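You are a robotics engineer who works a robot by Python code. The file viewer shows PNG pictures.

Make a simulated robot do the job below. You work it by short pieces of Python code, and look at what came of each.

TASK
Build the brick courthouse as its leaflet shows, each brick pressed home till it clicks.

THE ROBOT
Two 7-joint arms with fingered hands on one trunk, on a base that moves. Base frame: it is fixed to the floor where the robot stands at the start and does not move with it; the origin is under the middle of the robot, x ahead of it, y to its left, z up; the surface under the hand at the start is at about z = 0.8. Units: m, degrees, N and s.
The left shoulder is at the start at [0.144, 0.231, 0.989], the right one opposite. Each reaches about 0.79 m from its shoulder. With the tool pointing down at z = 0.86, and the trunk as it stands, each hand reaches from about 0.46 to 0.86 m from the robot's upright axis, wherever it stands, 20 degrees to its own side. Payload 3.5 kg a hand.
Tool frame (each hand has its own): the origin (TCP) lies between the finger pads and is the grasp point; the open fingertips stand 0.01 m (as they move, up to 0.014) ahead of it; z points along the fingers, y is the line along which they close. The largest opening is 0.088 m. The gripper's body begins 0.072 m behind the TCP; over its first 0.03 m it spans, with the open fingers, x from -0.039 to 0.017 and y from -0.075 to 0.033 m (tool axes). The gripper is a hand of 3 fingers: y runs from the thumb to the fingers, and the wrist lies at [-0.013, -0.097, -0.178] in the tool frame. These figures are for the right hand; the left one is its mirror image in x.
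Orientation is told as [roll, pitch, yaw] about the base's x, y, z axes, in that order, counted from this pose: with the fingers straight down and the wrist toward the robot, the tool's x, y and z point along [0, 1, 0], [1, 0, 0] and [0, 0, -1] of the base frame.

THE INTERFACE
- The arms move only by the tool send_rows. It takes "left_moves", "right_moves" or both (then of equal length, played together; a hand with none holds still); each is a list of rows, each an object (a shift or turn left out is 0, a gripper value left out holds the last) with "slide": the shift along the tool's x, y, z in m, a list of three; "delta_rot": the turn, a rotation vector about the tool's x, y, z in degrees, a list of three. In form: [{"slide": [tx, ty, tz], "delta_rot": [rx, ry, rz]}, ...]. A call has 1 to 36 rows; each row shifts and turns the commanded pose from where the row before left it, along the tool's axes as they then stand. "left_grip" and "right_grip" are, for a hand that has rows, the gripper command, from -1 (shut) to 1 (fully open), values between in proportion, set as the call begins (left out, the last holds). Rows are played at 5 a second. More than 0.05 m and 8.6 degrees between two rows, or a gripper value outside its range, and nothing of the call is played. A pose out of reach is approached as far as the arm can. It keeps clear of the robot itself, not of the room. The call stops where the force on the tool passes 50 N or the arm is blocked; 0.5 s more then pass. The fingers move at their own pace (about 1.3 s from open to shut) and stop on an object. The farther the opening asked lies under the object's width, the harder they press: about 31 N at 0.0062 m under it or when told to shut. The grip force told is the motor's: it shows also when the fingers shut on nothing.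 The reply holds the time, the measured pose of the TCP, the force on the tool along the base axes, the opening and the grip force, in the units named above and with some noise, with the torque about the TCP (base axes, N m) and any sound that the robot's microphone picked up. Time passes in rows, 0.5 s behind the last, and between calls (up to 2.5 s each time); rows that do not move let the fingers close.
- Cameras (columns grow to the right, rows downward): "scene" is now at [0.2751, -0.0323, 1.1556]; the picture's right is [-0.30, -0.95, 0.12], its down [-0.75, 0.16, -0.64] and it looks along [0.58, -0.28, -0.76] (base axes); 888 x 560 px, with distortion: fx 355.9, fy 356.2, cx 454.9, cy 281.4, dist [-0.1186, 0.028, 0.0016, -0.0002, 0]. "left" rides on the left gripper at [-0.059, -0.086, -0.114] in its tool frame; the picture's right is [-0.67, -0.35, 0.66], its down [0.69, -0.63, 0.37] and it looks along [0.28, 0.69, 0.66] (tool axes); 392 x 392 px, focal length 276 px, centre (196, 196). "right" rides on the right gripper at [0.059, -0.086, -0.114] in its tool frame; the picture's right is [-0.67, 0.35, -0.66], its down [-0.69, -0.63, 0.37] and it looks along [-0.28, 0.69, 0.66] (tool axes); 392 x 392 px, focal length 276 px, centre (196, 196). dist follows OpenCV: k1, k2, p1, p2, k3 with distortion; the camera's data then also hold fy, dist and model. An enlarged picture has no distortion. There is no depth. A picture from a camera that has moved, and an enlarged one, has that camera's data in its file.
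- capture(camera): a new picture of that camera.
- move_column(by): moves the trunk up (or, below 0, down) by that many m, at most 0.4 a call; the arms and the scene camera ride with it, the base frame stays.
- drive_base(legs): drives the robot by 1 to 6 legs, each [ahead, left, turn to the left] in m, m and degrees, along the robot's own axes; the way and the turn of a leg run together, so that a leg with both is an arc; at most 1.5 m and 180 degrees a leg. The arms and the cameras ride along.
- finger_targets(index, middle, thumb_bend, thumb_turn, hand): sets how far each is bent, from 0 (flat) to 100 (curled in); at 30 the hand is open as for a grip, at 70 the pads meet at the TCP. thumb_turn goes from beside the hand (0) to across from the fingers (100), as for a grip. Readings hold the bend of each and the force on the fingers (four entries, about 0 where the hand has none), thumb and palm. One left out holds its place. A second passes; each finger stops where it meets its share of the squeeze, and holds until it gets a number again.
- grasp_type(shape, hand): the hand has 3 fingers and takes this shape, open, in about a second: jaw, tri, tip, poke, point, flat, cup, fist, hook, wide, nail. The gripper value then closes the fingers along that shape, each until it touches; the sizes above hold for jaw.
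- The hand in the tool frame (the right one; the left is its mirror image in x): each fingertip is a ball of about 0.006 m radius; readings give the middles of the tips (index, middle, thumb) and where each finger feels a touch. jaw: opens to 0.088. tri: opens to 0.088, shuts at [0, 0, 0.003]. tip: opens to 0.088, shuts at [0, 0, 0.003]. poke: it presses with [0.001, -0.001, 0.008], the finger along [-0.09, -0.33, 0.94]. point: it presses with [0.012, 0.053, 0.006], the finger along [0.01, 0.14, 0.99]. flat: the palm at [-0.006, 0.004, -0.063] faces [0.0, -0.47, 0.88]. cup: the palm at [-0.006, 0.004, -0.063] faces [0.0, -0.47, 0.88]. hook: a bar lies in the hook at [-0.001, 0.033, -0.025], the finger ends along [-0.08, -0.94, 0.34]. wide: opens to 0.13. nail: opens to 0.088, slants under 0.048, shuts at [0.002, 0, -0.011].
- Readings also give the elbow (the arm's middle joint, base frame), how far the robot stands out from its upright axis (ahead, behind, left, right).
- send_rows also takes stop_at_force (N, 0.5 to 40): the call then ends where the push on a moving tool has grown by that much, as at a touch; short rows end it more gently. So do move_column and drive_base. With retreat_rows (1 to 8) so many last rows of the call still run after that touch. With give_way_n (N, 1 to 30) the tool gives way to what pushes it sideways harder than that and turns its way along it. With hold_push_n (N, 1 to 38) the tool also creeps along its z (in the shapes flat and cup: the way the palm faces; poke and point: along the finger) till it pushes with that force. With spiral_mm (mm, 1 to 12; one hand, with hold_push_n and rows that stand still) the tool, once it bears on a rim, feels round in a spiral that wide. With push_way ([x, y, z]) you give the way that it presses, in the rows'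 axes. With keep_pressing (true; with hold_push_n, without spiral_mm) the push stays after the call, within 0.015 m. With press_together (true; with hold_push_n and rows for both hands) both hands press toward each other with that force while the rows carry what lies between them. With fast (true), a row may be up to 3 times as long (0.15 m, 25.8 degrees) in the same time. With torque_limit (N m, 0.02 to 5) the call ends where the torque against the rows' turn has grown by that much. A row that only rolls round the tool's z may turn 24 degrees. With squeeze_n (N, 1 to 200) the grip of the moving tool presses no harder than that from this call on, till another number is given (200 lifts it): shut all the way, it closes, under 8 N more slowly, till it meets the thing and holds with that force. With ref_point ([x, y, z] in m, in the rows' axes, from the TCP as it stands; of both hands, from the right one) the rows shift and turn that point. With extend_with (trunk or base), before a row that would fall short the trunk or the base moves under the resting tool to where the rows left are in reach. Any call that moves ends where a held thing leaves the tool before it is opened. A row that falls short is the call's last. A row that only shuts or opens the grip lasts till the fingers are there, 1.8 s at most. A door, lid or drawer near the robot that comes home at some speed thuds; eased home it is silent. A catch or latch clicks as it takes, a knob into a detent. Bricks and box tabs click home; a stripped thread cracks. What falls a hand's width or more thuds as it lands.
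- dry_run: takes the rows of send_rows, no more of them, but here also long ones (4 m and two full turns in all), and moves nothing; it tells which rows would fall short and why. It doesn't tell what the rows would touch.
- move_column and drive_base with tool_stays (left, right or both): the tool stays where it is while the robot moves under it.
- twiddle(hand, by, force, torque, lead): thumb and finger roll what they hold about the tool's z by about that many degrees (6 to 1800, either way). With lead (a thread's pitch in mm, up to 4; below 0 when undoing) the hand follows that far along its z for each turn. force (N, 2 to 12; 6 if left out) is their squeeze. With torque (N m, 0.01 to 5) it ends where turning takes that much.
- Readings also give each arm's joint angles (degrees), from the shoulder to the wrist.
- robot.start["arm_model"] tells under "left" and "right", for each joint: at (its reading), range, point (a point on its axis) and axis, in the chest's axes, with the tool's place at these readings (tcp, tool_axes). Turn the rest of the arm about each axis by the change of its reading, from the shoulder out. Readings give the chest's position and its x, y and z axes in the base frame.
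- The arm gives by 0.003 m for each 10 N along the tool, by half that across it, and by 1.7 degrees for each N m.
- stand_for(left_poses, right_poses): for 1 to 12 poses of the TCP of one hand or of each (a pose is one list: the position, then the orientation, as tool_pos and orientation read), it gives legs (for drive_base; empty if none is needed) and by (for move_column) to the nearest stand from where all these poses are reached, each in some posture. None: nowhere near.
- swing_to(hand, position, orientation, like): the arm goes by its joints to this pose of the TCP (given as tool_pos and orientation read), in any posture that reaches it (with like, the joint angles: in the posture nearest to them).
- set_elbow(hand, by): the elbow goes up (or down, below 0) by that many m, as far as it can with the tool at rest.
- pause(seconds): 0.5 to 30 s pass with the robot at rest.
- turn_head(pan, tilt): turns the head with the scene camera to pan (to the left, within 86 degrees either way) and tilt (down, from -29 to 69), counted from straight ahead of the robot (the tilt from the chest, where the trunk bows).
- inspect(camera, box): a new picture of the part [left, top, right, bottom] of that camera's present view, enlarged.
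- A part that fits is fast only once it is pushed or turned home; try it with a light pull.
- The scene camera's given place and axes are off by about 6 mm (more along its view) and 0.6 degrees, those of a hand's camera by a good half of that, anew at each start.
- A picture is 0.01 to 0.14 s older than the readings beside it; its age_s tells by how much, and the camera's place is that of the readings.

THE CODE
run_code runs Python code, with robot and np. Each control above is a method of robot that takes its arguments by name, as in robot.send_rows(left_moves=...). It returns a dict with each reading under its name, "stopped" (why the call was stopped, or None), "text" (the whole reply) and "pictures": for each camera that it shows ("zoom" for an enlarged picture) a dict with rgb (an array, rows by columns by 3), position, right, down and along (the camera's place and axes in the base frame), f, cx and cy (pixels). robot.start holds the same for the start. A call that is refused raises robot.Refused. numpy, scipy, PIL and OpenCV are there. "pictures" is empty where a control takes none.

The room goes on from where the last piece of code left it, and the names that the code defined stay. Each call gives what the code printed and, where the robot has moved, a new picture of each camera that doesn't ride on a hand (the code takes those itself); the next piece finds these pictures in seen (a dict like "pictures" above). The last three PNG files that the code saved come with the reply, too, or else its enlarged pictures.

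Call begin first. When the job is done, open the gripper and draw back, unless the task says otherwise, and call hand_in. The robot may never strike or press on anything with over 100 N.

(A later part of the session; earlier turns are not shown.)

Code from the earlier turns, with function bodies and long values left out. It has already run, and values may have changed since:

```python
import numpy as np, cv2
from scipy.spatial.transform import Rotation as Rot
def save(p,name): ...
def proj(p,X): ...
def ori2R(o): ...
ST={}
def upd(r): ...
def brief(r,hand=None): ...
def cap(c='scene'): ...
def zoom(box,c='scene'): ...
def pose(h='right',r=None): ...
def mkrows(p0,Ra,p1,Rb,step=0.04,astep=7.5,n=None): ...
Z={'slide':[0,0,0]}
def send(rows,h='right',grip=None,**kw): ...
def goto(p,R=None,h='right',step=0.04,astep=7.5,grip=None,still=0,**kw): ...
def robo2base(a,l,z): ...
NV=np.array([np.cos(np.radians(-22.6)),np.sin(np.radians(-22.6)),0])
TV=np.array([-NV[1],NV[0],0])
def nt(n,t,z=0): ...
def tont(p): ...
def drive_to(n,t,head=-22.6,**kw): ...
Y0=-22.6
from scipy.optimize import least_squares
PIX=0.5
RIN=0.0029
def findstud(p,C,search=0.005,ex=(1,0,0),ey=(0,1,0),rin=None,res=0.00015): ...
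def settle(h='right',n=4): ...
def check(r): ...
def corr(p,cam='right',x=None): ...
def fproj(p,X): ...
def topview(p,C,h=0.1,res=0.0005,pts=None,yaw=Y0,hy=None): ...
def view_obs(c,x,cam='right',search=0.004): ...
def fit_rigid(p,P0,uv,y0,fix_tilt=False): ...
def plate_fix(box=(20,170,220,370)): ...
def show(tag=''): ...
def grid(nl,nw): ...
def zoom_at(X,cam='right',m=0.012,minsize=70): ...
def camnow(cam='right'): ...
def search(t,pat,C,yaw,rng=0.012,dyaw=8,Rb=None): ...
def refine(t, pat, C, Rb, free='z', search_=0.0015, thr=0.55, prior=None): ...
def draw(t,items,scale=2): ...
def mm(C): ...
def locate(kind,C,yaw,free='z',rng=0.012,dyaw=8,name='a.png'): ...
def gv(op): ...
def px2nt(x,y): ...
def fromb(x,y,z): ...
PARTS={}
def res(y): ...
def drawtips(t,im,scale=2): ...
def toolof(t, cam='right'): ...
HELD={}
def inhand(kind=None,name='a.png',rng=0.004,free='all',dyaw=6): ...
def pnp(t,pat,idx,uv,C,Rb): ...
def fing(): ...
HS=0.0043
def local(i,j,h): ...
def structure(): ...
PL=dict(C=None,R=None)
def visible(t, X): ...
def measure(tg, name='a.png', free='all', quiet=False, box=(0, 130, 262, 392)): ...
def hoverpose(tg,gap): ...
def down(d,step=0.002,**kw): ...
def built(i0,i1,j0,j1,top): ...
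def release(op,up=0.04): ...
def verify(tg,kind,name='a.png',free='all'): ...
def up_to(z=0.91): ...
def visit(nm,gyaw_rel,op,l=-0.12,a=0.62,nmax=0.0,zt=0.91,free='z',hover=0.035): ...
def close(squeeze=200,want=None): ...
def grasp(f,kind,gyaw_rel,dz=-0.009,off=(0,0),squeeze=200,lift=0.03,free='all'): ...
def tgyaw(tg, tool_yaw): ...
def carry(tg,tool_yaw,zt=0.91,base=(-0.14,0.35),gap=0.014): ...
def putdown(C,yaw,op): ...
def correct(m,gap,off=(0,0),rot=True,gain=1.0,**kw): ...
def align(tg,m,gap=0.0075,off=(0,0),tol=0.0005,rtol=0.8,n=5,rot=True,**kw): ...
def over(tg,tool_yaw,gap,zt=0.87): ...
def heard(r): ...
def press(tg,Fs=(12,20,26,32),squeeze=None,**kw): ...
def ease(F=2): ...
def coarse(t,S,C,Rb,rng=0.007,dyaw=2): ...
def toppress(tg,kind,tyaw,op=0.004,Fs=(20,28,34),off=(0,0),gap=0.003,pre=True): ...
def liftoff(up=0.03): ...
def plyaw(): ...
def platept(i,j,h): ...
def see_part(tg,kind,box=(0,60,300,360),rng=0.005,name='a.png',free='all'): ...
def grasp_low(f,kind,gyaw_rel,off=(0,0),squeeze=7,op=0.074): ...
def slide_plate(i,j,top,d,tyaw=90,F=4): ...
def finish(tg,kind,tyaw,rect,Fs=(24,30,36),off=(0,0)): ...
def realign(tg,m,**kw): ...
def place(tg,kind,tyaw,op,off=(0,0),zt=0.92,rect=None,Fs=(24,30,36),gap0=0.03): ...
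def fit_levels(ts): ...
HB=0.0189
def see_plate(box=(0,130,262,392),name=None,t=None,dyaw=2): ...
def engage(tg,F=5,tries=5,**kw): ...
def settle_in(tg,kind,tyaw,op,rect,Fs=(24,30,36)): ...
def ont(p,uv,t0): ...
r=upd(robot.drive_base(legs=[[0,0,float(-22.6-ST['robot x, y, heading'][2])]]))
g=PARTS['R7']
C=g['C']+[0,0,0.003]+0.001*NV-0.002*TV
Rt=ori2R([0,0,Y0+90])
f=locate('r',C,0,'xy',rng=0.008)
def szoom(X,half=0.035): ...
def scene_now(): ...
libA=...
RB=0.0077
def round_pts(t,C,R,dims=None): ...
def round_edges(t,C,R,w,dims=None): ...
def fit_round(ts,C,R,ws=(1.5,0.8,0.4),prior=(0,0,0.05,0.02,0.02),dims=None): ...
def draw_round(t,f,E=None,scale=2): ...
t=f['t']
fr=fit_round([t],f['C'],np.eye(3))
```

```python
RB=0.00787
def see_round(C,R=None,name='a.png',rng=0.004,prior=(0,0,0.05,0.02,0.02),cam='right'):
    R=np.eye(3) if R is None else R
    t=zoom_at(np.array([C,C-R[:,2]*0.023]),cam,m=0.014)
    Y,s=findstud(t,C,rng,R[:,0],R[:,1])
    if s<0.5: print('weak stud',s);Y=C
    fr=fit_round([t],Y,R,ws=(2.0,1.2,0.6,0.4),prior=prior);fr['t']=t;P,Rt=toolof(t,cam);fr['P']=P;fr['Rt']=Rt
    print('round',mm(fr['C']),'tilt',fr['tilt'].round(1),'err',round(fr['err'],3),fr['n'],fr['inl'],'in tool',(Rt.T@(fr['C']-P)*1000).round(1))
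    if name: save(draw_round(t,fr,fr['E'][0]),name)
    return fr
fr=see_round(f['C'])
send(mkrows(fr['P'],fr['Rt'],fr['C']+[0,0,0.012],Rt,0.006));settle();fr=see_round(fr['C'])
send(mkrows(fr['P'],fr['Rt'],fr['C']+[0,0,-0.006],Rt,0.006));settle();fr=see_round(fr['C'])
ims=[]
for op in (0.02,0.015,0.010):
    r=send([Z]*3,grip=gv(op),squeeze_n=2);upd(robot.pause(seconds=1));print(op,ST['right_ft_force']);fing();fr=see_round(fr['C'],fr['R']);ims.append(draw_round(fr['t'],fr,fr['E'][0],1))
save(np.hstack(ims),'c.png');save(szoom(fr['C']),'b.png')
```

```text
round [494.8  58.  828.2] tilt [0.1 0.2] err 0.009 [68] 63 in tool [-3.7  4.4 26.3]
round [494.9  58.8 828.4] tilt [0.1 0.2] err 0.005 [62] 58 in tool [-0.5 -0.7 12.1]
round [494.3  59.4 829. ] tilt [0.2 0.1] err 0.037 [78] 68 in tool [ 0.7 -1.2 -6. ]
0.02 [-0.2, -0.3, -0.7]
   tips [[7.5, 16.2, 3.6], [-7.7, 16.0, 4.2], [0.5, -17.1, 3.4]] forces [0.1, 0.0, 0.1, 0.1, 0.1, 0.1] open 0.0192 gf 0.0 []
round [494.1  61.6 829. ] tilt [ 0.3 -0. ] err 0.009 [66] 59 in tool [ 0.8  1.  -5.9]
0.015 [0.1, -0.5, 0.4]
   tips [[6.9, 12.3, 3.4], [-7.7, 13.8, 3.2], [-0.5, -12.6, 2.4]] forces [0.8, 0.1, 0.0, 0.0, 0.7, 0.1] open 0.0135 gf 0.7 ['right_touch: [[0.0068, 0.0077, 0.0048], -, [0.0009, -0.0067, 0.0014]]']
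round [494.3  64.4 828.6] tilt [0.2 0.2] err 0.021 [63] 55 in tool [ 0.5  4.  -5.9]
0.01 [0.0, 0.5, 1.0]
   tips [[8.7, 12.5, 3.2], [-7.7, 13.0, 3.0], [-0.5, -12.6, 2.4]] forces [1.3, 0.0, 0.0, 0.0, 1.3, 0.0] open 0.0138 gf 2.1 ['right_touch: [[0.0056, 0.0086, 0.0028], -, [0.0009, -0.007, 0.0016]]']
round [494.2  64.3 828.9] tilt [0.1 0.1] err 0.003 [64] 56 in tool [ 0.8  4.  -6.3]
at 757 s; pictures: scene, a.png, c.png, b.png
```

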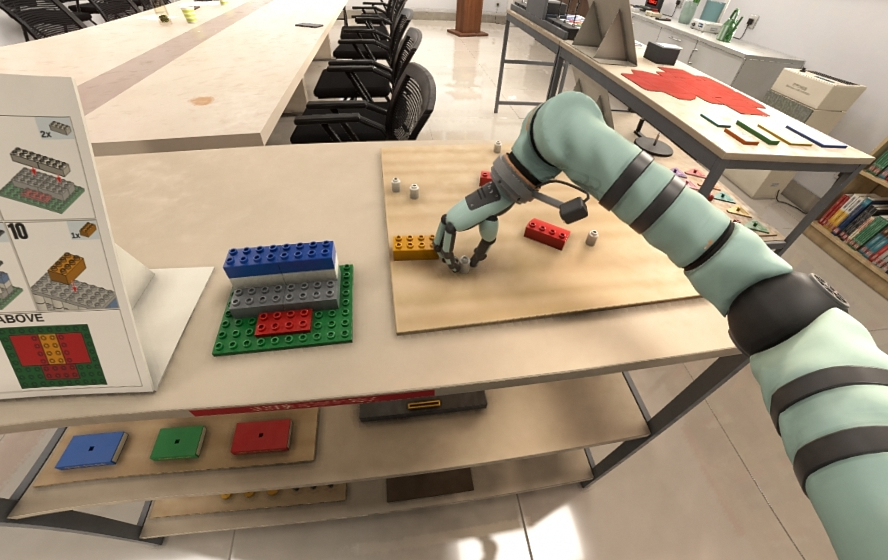

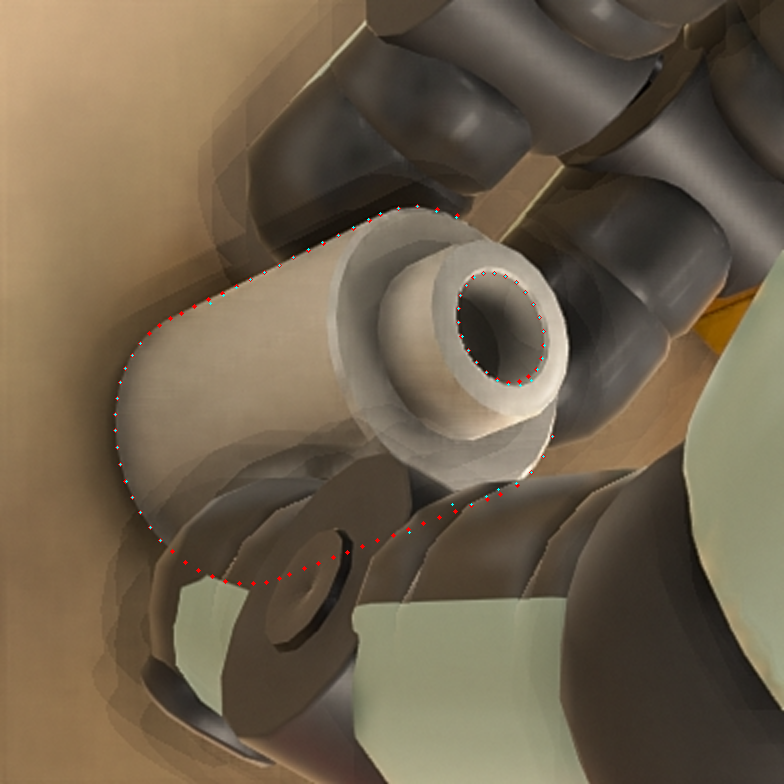

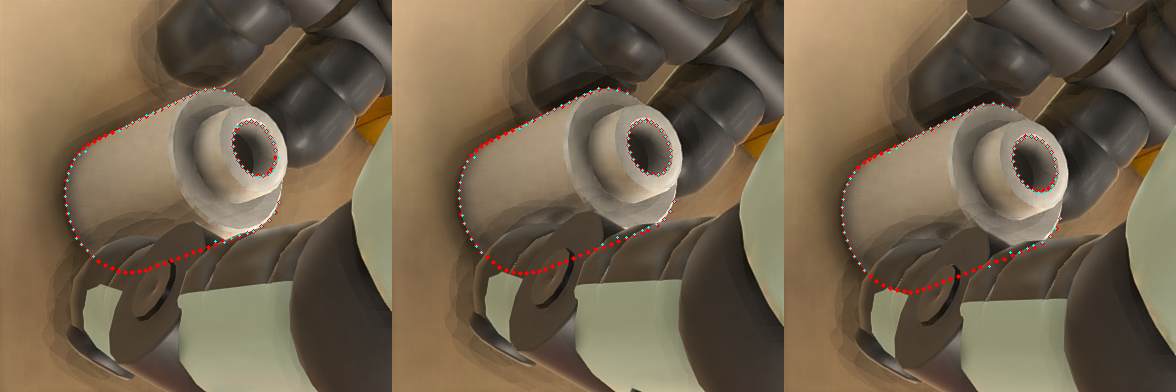

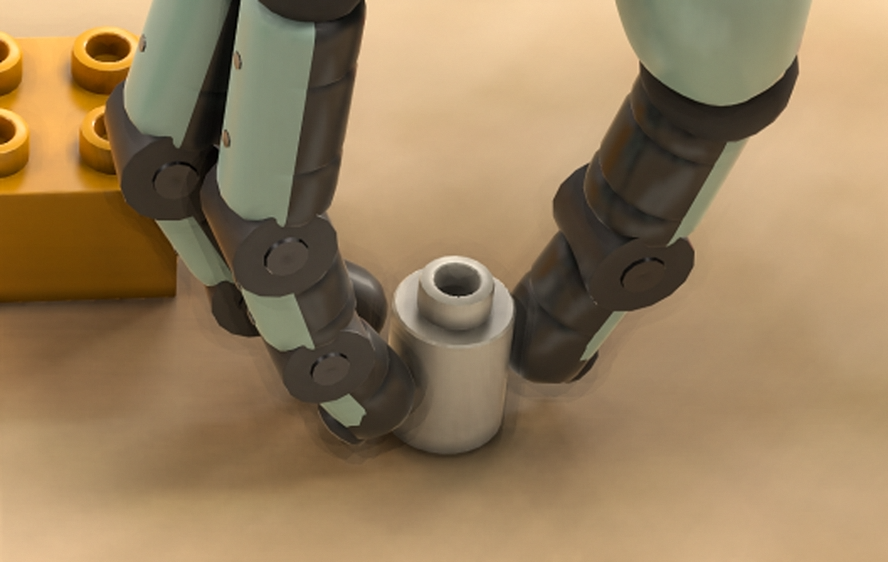

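```python
r=send([Z]*3,grip=-1,squeeze_n=4);upd(robot.pause(seconds=1));fing();fr=see_round(fr['C'],fr['R'])
P,R=pose();r=goto(P+[0,0,0.02],step=0.004);fing();fr=see_round(fr['C']+pose()[0]-P,fr['R'])
upd(robot.pause(seconds=2));fr=see_round(fr['C'],fr['R']);save(szoom(fr['C']),'b.png')
```

```text
tips [[6.5, 12.9, 3.0], [-7.7, 12.4, 2.3], [0.1, -11.2, 2.6]] forces [2.5, 0.0, 0.0, 0.0, 2.4, 0.1] open 0.0142 gf 4.0 ['right_touch: [[0.0062, 0.0092, 0.0029], -, [0.0015, -0.0057, 0.0024]]']
round [494.   64.9 829.5] tilt [-0.5  1.7] err 0.026 [64] 51 in tool [ 0.9  4.6 -6.9]
   tips [[6.5, 12.9, 3.0], [-7.7, 12.4, 2.3], [0.1, -11.2, 2.6]] forces [2.3, 0.0, 0.1, 0.1, 2.4, 0.0] open 0.0142 gf 3.7 ['right_touch: [[0.0062, 0.0095, 0.003], -, [0.0004, -0.0059, 0.0017]]']
round [495.7  63.2 849.3] tilt [-0.9  1.8] err 0.031 [75] 60 in tool [ 1.   4.7 -6.8]
round [495.9  63.4 849. ] tilt [-0.7  2.3] err 0.014 [74] 63 in tool [ 0.8  4.8 -6.7]
at 762 s; pictures: scene, a.png, b.png
```

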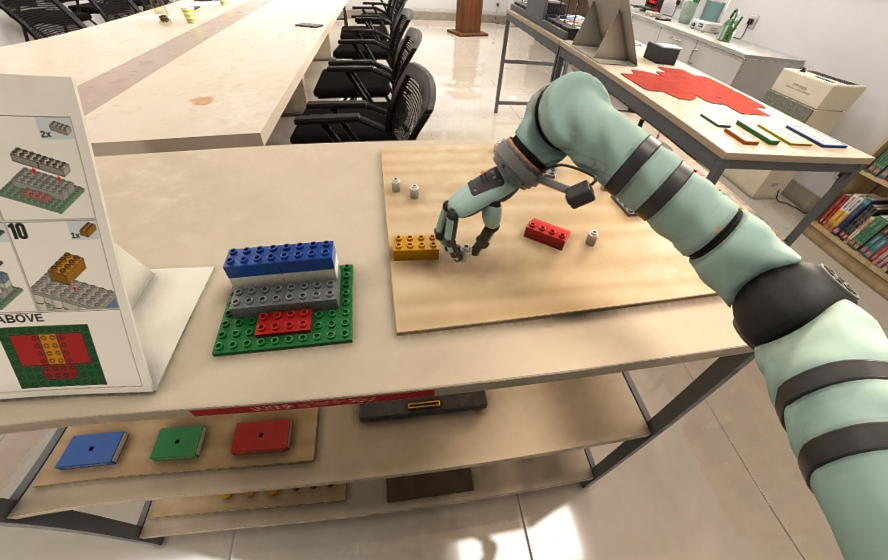

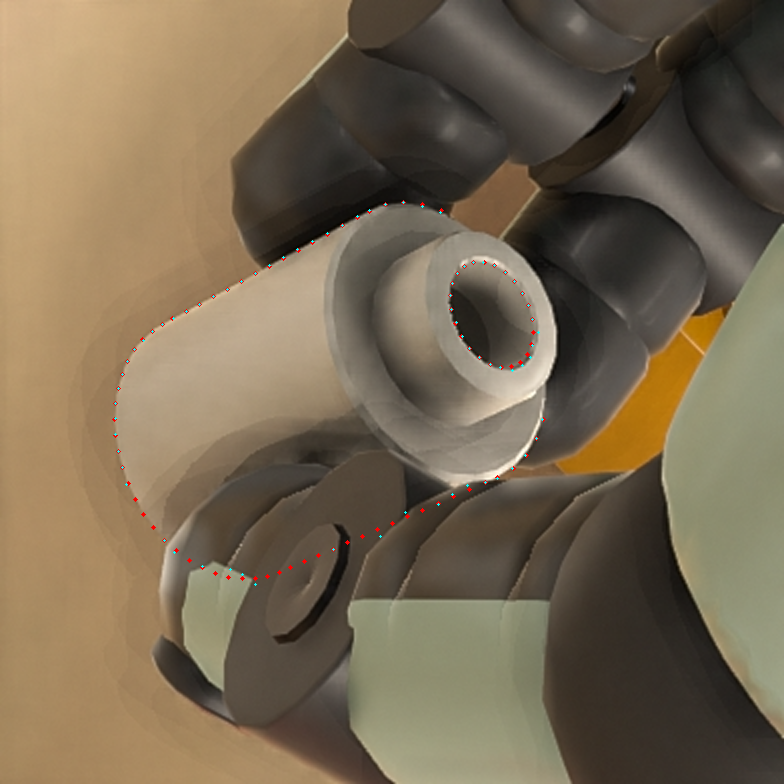

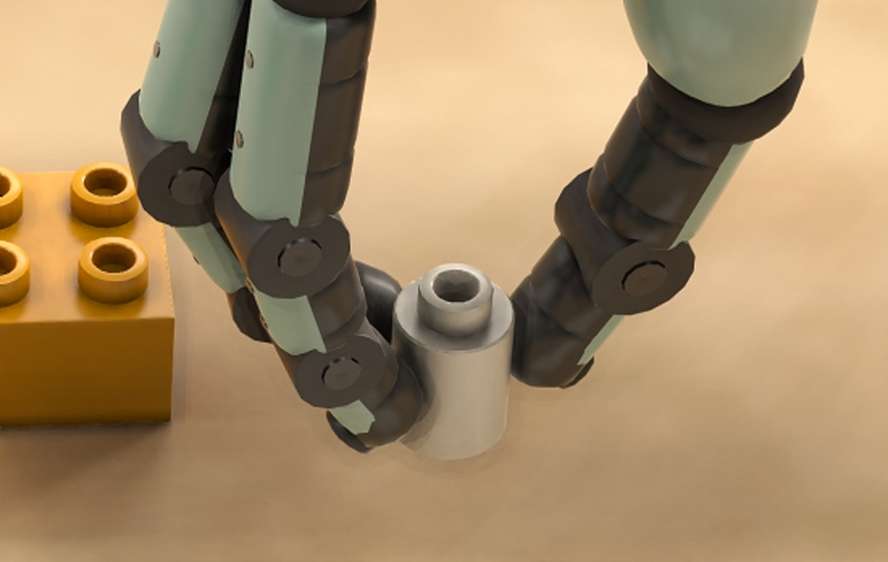

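```python
libB = r'''
def scene_reg(X):
    # enlarged scene picture round X, its camera fitted to the studs of the building
    t=szoom(X,0.05);S=structure();S=S[visible(t,S)]
    s,C,R=coarse(t,S,PL['C'],PL['R'],dyaw=1.5)
    f=refine(t,S,C,R,'all',0.0018,0.6,prior=[0.02,0.02,0.02,1,1,0.3]);f=refine(t,S,f['C'],f['R'],'all',0.001,0.6,prior=[0.01,0.01,0.01,0.5,0.5,0.1])
    return t,f
def measure_r(tg,name='a.png',both=True):
    fp=see_plate((0,130,262,392));P,R=toolof(fp['t']);C=P+R@HELD['c'];Rb=R@HELD['R']
    t=zoom_at(np.array([C,C-Rb[:,2]*0.023]),m=0.014)
    Y,s=findstud(t,C,0.003,Rb[:,0],Rb[:,1])
    if s<0.5: print('weak stud',s);Y=C
    ts=[t];fr=fit_round(ts,Y,Rb,ws=(1.5,1.0,0.6,0.4),prior=(0,0,0.3,0.05,0.05))
    if both:
        t2,f2=scene_reg(C);A=fp['R']@f2['R'].T;t2=dict(t2);t2['position']=fp['C']+A@(t2['position']-f2['C'])
        for k in ('right','down','along'): t2[k]=A@t2[k]
        ts=[t,t2];fr=fit_round(ts,fr['C'],fr['R'],ws=(1.5,1.0,0.6,0.4),prior=(0,0,0.02,0.01,0.01))
    HELD.update(c=R.T@(fr['C']-P),R=R.T@fr['R'])
    T=fp['C']+fp['R']@local(tg['i'],tg['j'],tg['top']);up=fp['R'][:,2]
    B=fr['C']-fr['R'][:,2]*(HB+HS);TB=T-up*(HB+HS);ax=np.cross(fr['R'][:,2],up);RT=Rot.from_rotvec(ax).as_matrix()@fr['R']
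    e=fp['R'].T@(B-TB);er=-np.degrees(fp['R'].T@ax)
    print(f"err n,t,z {(e*1000).round(2)} rot {er.round(1)} | hand c {(HELD['c']*1000).round(1)} | studs {len(fp['k'])}{'/%d'%len(f2['k']) if both else ''} fit {fp['err']:.3f}/{fr['err']:.3f} {fr['n']} {fr['inl']} plate {mm(fp['C'])} {fp['yaw']-Y0:.2f} F {ST['right_ft_force']}")
    if name:
        ims=[draw_round(t,fr,fr['E'][0])]
        if both:
            u=proj(t2,C-Rb[:,2]*0.012)*2;I=draw_round(t2,fr,fr['E'][1]);x=int(np.clip(u[0]-392,0,I.shape[1]-784));y=int(np.clip(u[1]-392,0,I.shape[0]-784));ims.append(I[y:y+784,x:x+784])
        save(np.hstack(ims),name)
    return dict(e=e,er=er,P=P,R=R,B=B,TB=TB,RT=RT,fb=fr,fp=fp)
measure_b=measure
def measure(tg,**kw):
    return measure_r(tg,**kw) if HELD['kind']=='r' else measure_b(tg,**kw)
def carry_r(tg,tyaw=90,zt=0.93,gap=0.02,base=(-0.15,0.35)):
    up_to(zt);Rt=ori2R([0,0,plyaw()+tyaw]);check(goto(robo2base(0.61,-0.12,zt),Rt));drive_to(*base)
    P1=platept(tg['i'],tg['j'],tg['top']+gap)-Rt@HELD['c']
    check(goto([P1[0],P1[1],zt],Rt));check(goto(P1+[0,0,0.012],Rt));check(goto(P1,Rt,step=0.006));settle();print(ST['right_joint angles'])
    return measure(tg)
'''
exec(libB);open('libB.py','w').write(libB)
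HELD.update(kind='r',c=fr['Rt'].T@(fr['C']-fr['P']),R=fr['Rt'].T@fr['R'])
tg=dict(i=1,j=3,top=2*HB,H=HB)
m=carry_r(tg)
```

```text
base n,t [-0.1504  0.3525] -22.4 None
[97.2, 42.4, -48.3, 80.8, 129.7, -94.2, -6.8]
err n,t,z [-1.47 -6.28 20.33] rot [-0.3  0.5 -0. ] | hand c [ 1.4  3.1 -7.1] | studs 34/25 fit 0.061/0.052 [69, 78] 119 plate [454.  291.5 809.5] 2.59 F [0.2, -0.4, 0.0]
at 769 s; pictures: scene, a.png
```

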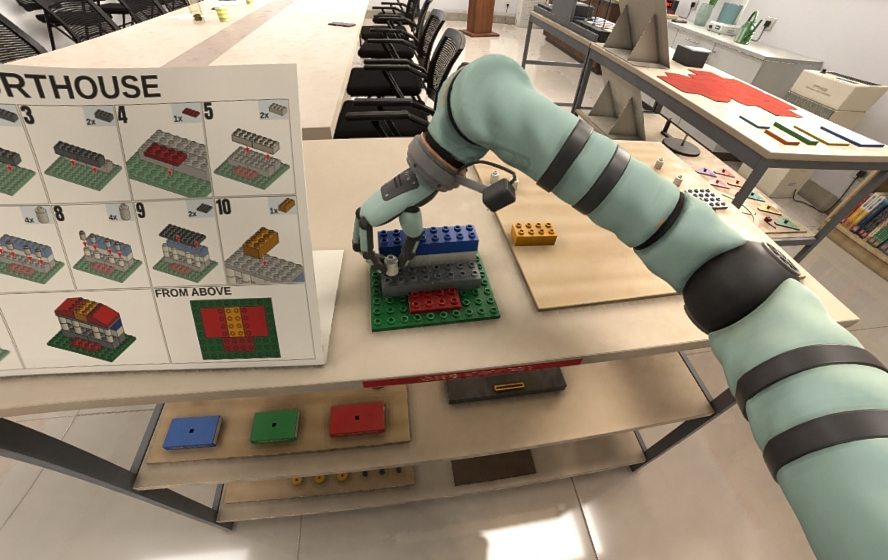

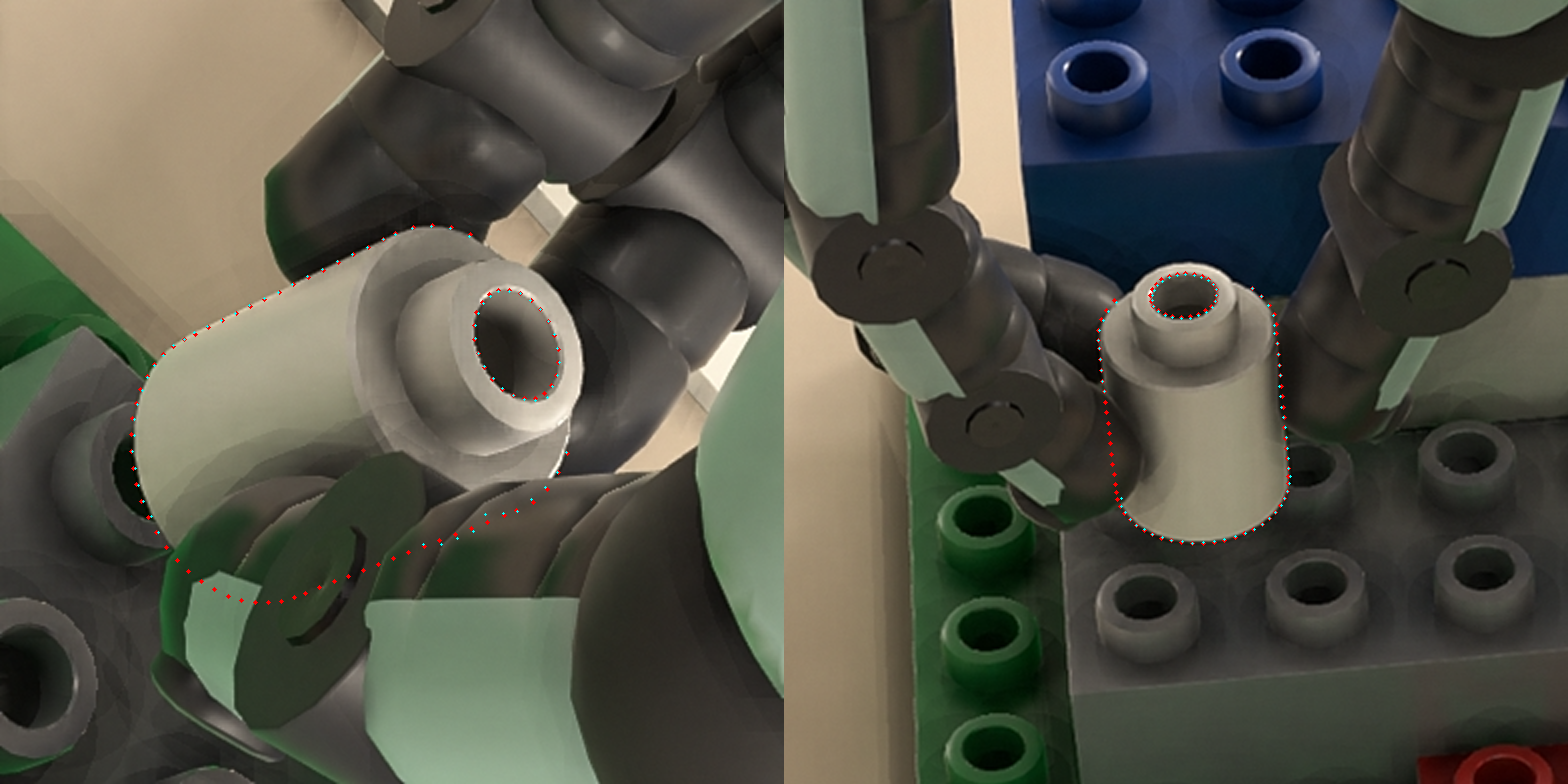

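```python
m=align(tg,m,0.009,rot=False,tol=0.001,n=2)
m=align(tg,m,0.0062,rot=False,tol=0.0004,n=5)
r=down(0.005,0.001,stop_at_force=1.5);print(r['stopped'],r['right_ft_force'],heard(r));m=measure(tg)
```

```text
err n,t,z [-0.13  0.19  9.33] rot [-0.6  0.3 -0. ] | hand c [ 1.1  3.3 -7.1] | studs 29/24 fit 0.051/0.051 [69, 76] 113 plate [454.8 293.7 810.2] 2.52 F [0.7, 0.2, -0.5]
err n,t,z [-0.14  0.24  5.79] rot [-0.5  0.3  0. ] | hand c [ 1.1  3.2 -7.2] | studs 28/23 fit 0.045/0.056 [67, 75] 113 plate [455.2 293.6 807.7] 2.53 F [0.1, -0.6, -0.2]
stopped in row 5 (right hand): the force on the tool changed by as much as was asked; the commanded pose now lies on the row's line, as far along as the tool got [0.5, 0.2, 0.2] None
err n,t,z [0.23 0.01 3.61] rot [-0.9  1.1 -0. ] | hand c [ 0.8  3.3 -7.1] | studs 29/21 fit 0.043/0.060 [65, 76] 109 plate [453.9 292.6 809.3] 2.54 F [0.5, 0.2, 0.2]
at 773 s; pictures: scene, a.png
```

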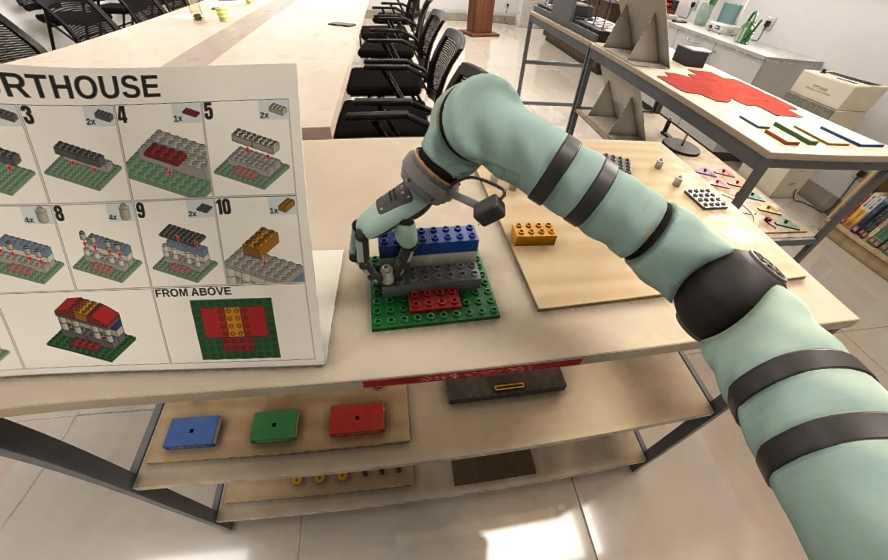

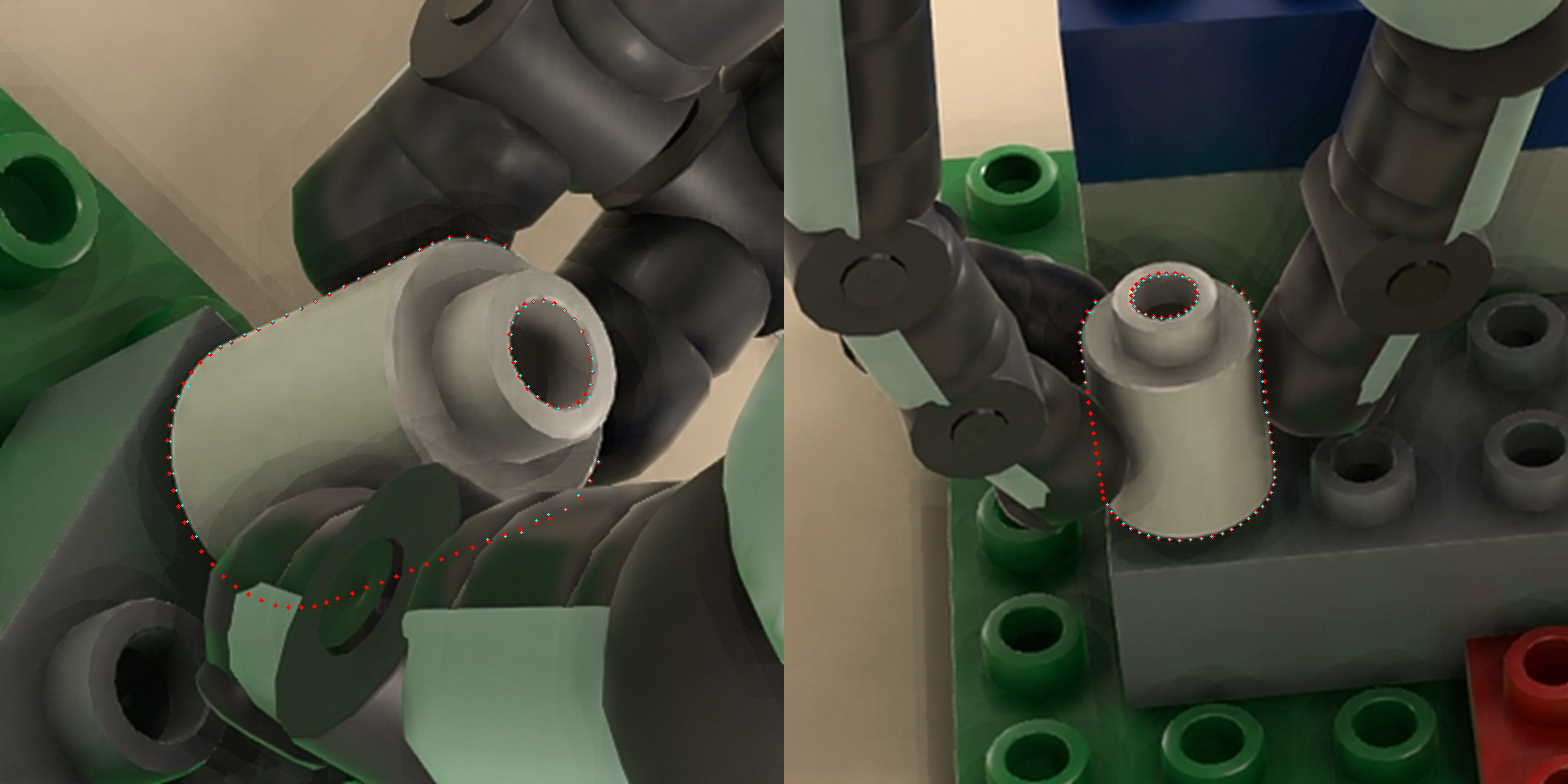

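```python
for F in (3,5,7):
    r=send([Z]*7,hold_push_n=F,squeeze_n=8);print('press',F,r['right_ft_force'],r['right_mean force'],'HEARD',heard(r));fing();m=measure(tg)
    if 'click' in str(heard(r)) or np.abs(m['er']).max()>5: break
```

```text
press 3 [0.6, 0.0, 2.3] [0.07, -0.72, 2.31] HEARD None
   tips [[8.2, 11.7, 4.4], [-8.1, 9.5, 2.3], [-0.2, -10.0, 2.8]] forces [4.6, 1.5, 0.0, 0.1, 6.5, 0.1] open 0.0119 gf 8.2 ['right_touch: [[0.0057, 0.0094, 0.0029], [-0.0042, 0.0071, 0.0021], [0.0009, -0.0061, 0.0018]]']
err n,t,z [0.21 0.11 3.23] rot [-3.3 -1.2 -0. ] | hand c [ 1.5  4.5 -7.9] | studs 29/22 fit 0.038/0.056 [62, 74] 104 plate [455.6 293.6 809.3] 2.61 F [0.6, 0.0, 2.3]
press 5 [1.4, 0.3, 3.9] [0.52, -0.87, 3.75] HEARD None
   tips [[8.2, 11.7, 4.4], [-8.1, 9.5, 2.3], [-0.2, -10.0, 2.8]] forces [4.7, 1.4, 0.0, 0.0, 6.7, 0.0] open 0.0119 gf 8.1 ['right_touch: [[0.0062, 0.0092, 0.0032], [-0.0047, 0.0073, 0.0023], [0.0014, -0.0066, 0.0016]]']
err n,t,z [0.27 0.03 2.07] rot [-2.8 -3.2  0. ] | hand c [ 1.9  4.5 -8.1] | studs 27/20 fit 0.043/0.060 [57, 73] 93 plate [455.3 293.3 808.8] 2.59 F [1.4, 0.3, 3.9]
press 7 [0.0, -1.1, 8.1] [0.42, -1.23, 6.16] HEARD None
   tips [[8.2, 11.7, 4.4], [-8.1, 9.5, 2.3], [-0.2, -10.0, 2.8]] forces [5.2, 1.7, 0.0, 0.0, 12.0, 0.0] open 0.0119 gf 8.3 ['right_touch: [[0.006, 0.0087, 0.0034], [-0.0046, 0.0074, 0.0027], [0.0024, -0.0073, 0.005]]']
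err n,t,z [ 0.27 -0.04  1.51] rot [-3.6 -3.   0. ] | hand c [ 1.9  4.7 -8.2] | studs 27/20 fit 0.039/0.051 [60, 70] 99 plate [454.7 292.6 808.3] 2.55 F [0.0, -1.1, 8.1]
at 778 s; pictures: scene, a.png
```

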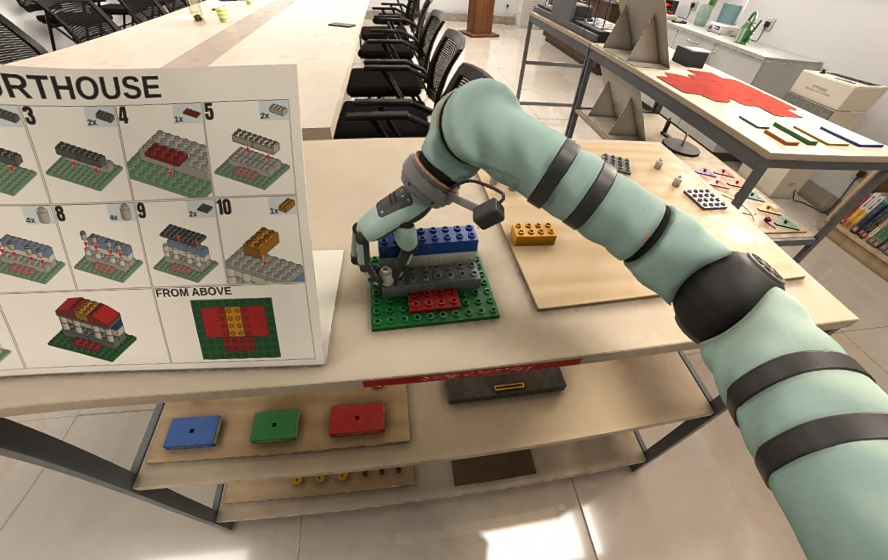

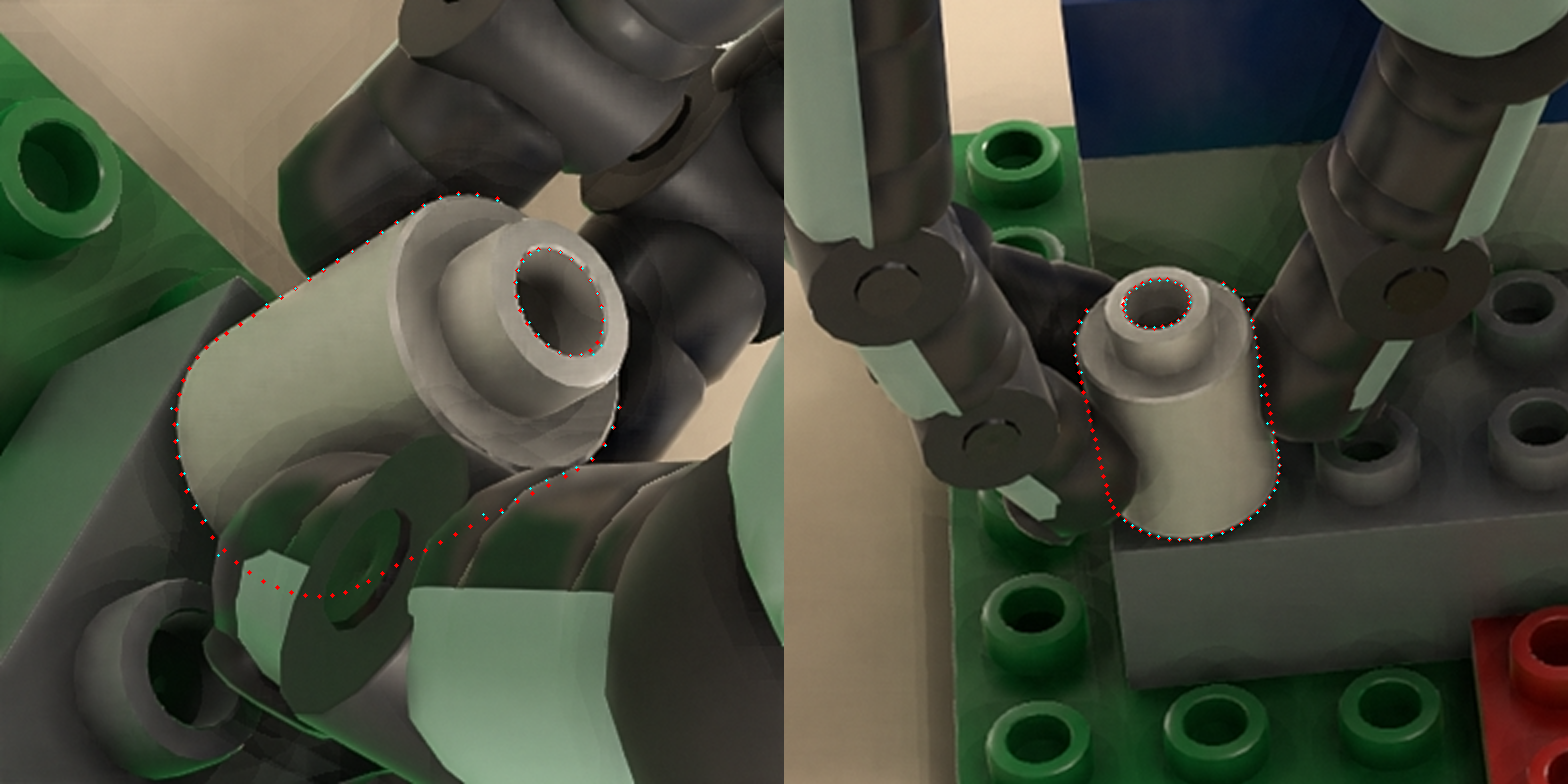

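```python
P,R=pose();r=send(mkrows(P,R,P+[0,0,0.0012],R,0.002));print(r['right_ft_force'])
r=send([Z]*3,grip=gv(0.023));upd(robot.pause(seconds=0.5));fing();m=measure(tg)
def reposition(m,c):
    # put the tool so that the part's stud top is at c in the tool frame
    P1=m['fb']['C']-m['R']@np.array(c);r=send(mkrows(m['P'],m['R'],P1,m['R'],0.003));HELD['c']=np.array(c);settle();return measure(tg)
m=reposition(m,[0.0005,0.0035,-0.003])
r=send([Z]*4,grip=-1,squeeze_n=6);upd(robot.pause(seconds=1));fing();m=measure(tg)
```

```text
[1.2, -0.3, 5.1]
   tips [[7.3, 18.9, 2.9], [-6.6, 16.4, 2.3], [0.2, -18.9, 2.5]] forces [0.1, 0.0, 0.0, 0.0, 0.0, 0.0] open 0.0246 gf 0.1 []
err n,t,z [ 0.29 -0.1   1.37] rot [-2.9 -2.4 -0. ] | hand c [ 1.9  4.4 -7.6] | studs 26/20 fit 0.040/0.054 [58, 82] 102 plate [454.6 292.6 808.2] 2.53 F [0.2, 1.0, 0.0]
err n,t,z [ 0.3  -0.11  1.38] rot [-2.8 -2.4 -0. ] | hand c [ 0.4  3.4 -5.2] | studs 27/20 fit 0.040/0.063 [61, 81] 107 plate [455.1 293.9 809.2] 2.50 F [0.7, 0.6, 0.0]
   tips [[8.4, 10.2, 2.9], [-6.6, 9.8, 3.7], [0.0, -10.5, 1.8]] forces [2.2, 2.9, 0.1, 0.0, 5.1, 0.0] open 0.0101 gf 6.0 ['right_touch: [[0.0057, 0.008, 0.003], [-0.0043, 0.0064, 0.003], [0.0003, -0.007, 0.0033]]']
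err n,t,z [ 0.36 -0.07  1.3 ] rot [-2.7 -2.4  0. ] | hand c [ 0.7  3.4 -5.3] | studs 28/20 fit 0.043/0.056 [57, 69] 95 plate [454.9 293.8 809.2] 2.60 F [0.5, -0.1, 0.3]
at 786 s; pictures: scene, a.png
```

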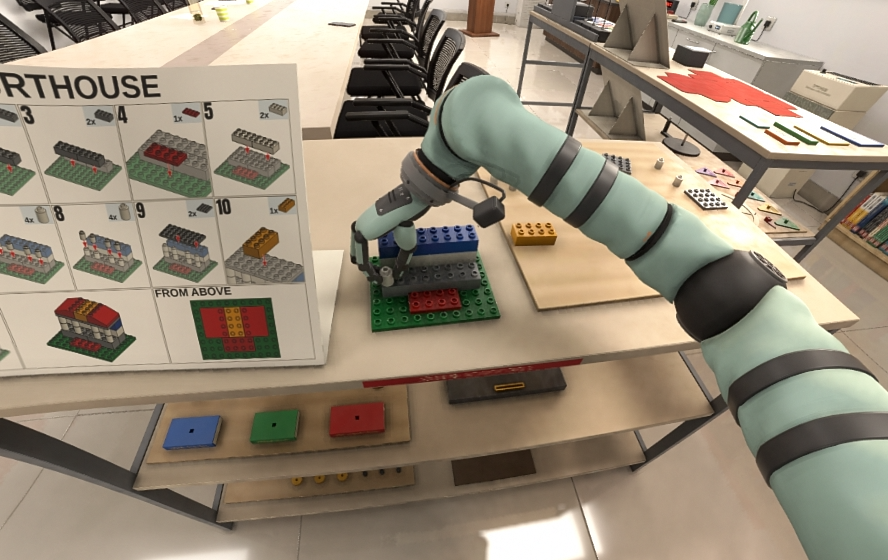

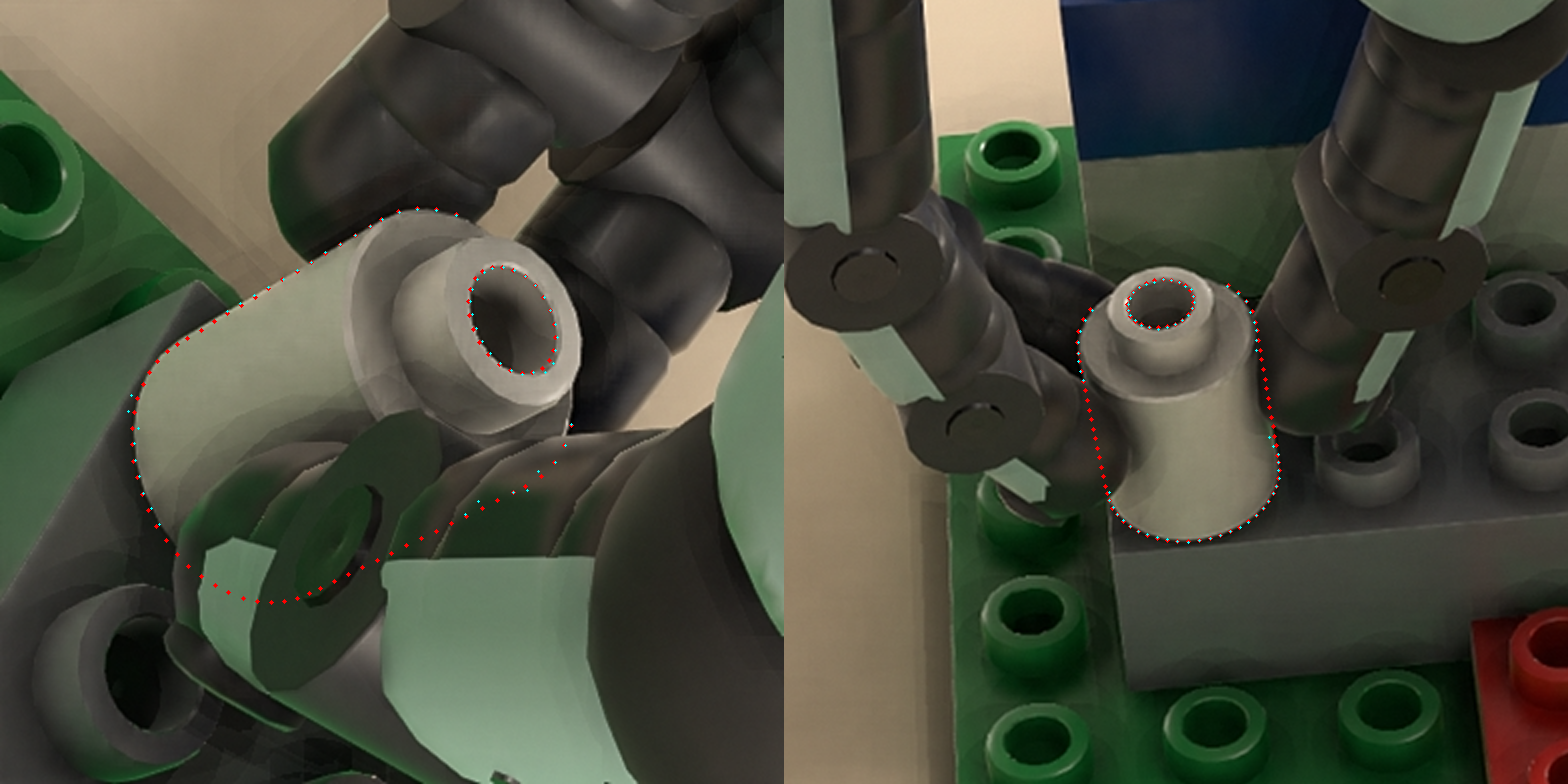

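```python
for F in (4,6,8):
    r=send([Z]*7,hold_push_n=F);print('press',F,r['right_mean force'],'HEARD',heard(r));fing();m=measure(tg)
    if 'click' in str(heard(r)) or np.abs(m['er']).max()>6: break
```

```text
press 4 [-0.11, -0.78, 3.34] HEARD None
   tips [[7.1, 11.4, 3.3], [-8.0, 10.2, 2.3], [0.0, -10.5, 1.8]] forces [2.5, 2.0, 0.0, 0.0, 6.2, 0.0] open 0.01 gf 5.7 ['right_touch: [[0.0057, 0.0073, 0.0033], [-0.0055, 0.0061, 0.003], [0.0001, -0.007, 0.0033]]']
err n,t,z [ 0.41 -0.06  0.87] rot [-2.4 -3.  -0. ] | hand c [ 0.6  3.5 -6.1] | studs 28/20 fit 0.046/0.055 [54, 64] 95 plate [454.6 294.4 809.2] 2.67 F [-1.2, -1.1, 3.1]
press 6 [0.03, -1.66, 5.2] HEARD None
   tips [[7.1, 11.4, 3.3], [-8.4, 9.2, 2.8], [0.0, -10.5, 1.8]] forces [2.3, 2.4, 0.1, 0.0, 7.6, 0.0] open 0.01 gf 6.1 ['right_touch: [[0.0046, 0.0071, 0.0031], [-0.0051, 0.0059, 0.003], [0.0012, -0.0078, 0.0026]]']
err n,t,z [ 0.33 -0.    0.67] rot [-1.  -1.7 -0. ] | hand c [ 0.2  3.1 -6.7] | studs 27/20 fit 0.041/0.056 [55, 68] 98 plate [454.7 292.7 808.7] 2.65 F [-0.1, -1.9, 6.5]
press 8 [0.82, -1.62, 7.88] HEARD click
   tips [[7.1, 11.4, 3.3], [-6.4, 8.8, 2.2], [0.0, -10.5, 1.8]] forces [3.1, 4.1, 0.0, 0.0, 9.3, 0.0] open 0.0093 gf 5.9 ['right_touch: [[0.0048, 0.0082, 0.0033], [-0.0039, 0.0065, 0.0044], [0.0008, -0.0081, 0.004]]']
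err n,t,z [ 0.34 -0.02  0.59] rot [-0.7 -1.5 -0. ] | hand c [ 0.2  3.2 -6.6] | studs 28/20 fit 0.041/0.054 [52, 66] 92 plate [454.7 292.8 808.8] 2.66 F [0.8, -1.8, 7.1]
at 791 s; pictures: scene, a.png
```

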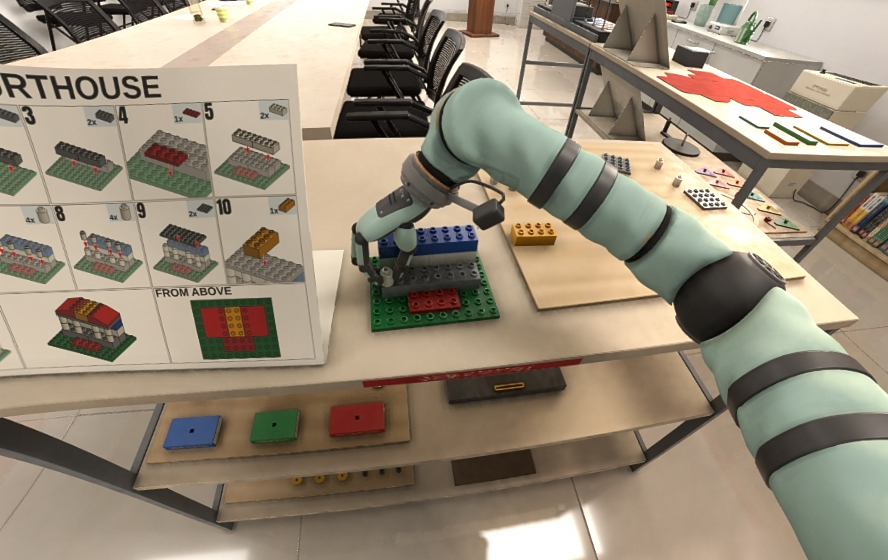

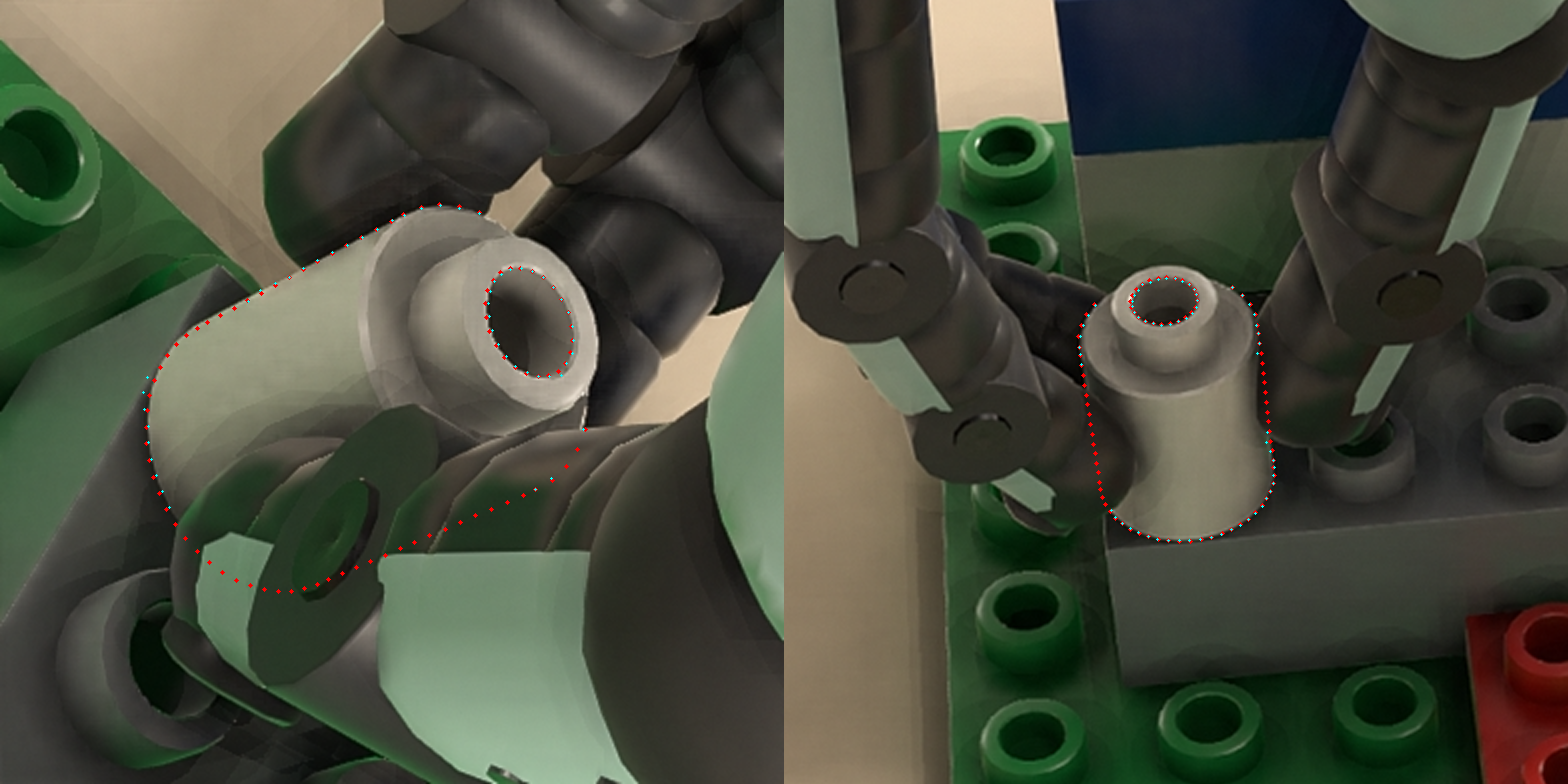

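```python
def unload():
    r=send([Z]*6,hold_push_n=1);print('eased',r['right_mean force'])
def release_r(tg,op=0.022):
    unload();r=send([Z]*3,grip=gv(op));r=upd(robot.pause(seconds=0.5));print('opened',r['right_opening'],r['right_mean force'],heard(r))
    P,R=pose();r=send(mkrows(P,R,P+[0,0,0.02],R,0.003),stop_at_force=3);print('lifted',r['stopped'],heard(r));settle()
    P,R=pose();HELD.update(c=R.T@(platept(tg['i'],tg['j'],tg['top'])-P),R=R.T@PL['R']);return measure(tg)
m=release_r(tg)
```

```text
eased [0.59, -0.64, 2.43]
opened 0.0199 [-0.37, 0.01, -0.28] None
lifted None None
err n,t,z [ 0.42 -0.04  0.44] rot [-0.7 -1.5  0. ] | hand c [ 1.   3.4 13.2] | studs 31/26 fit 0.055/0.042 [58, 88] 124 plate [454.5 294.7 810.9] 2.53 F [-0.5, 0.4, -0.2]
at 796 s; pictures: scene, a.png
```

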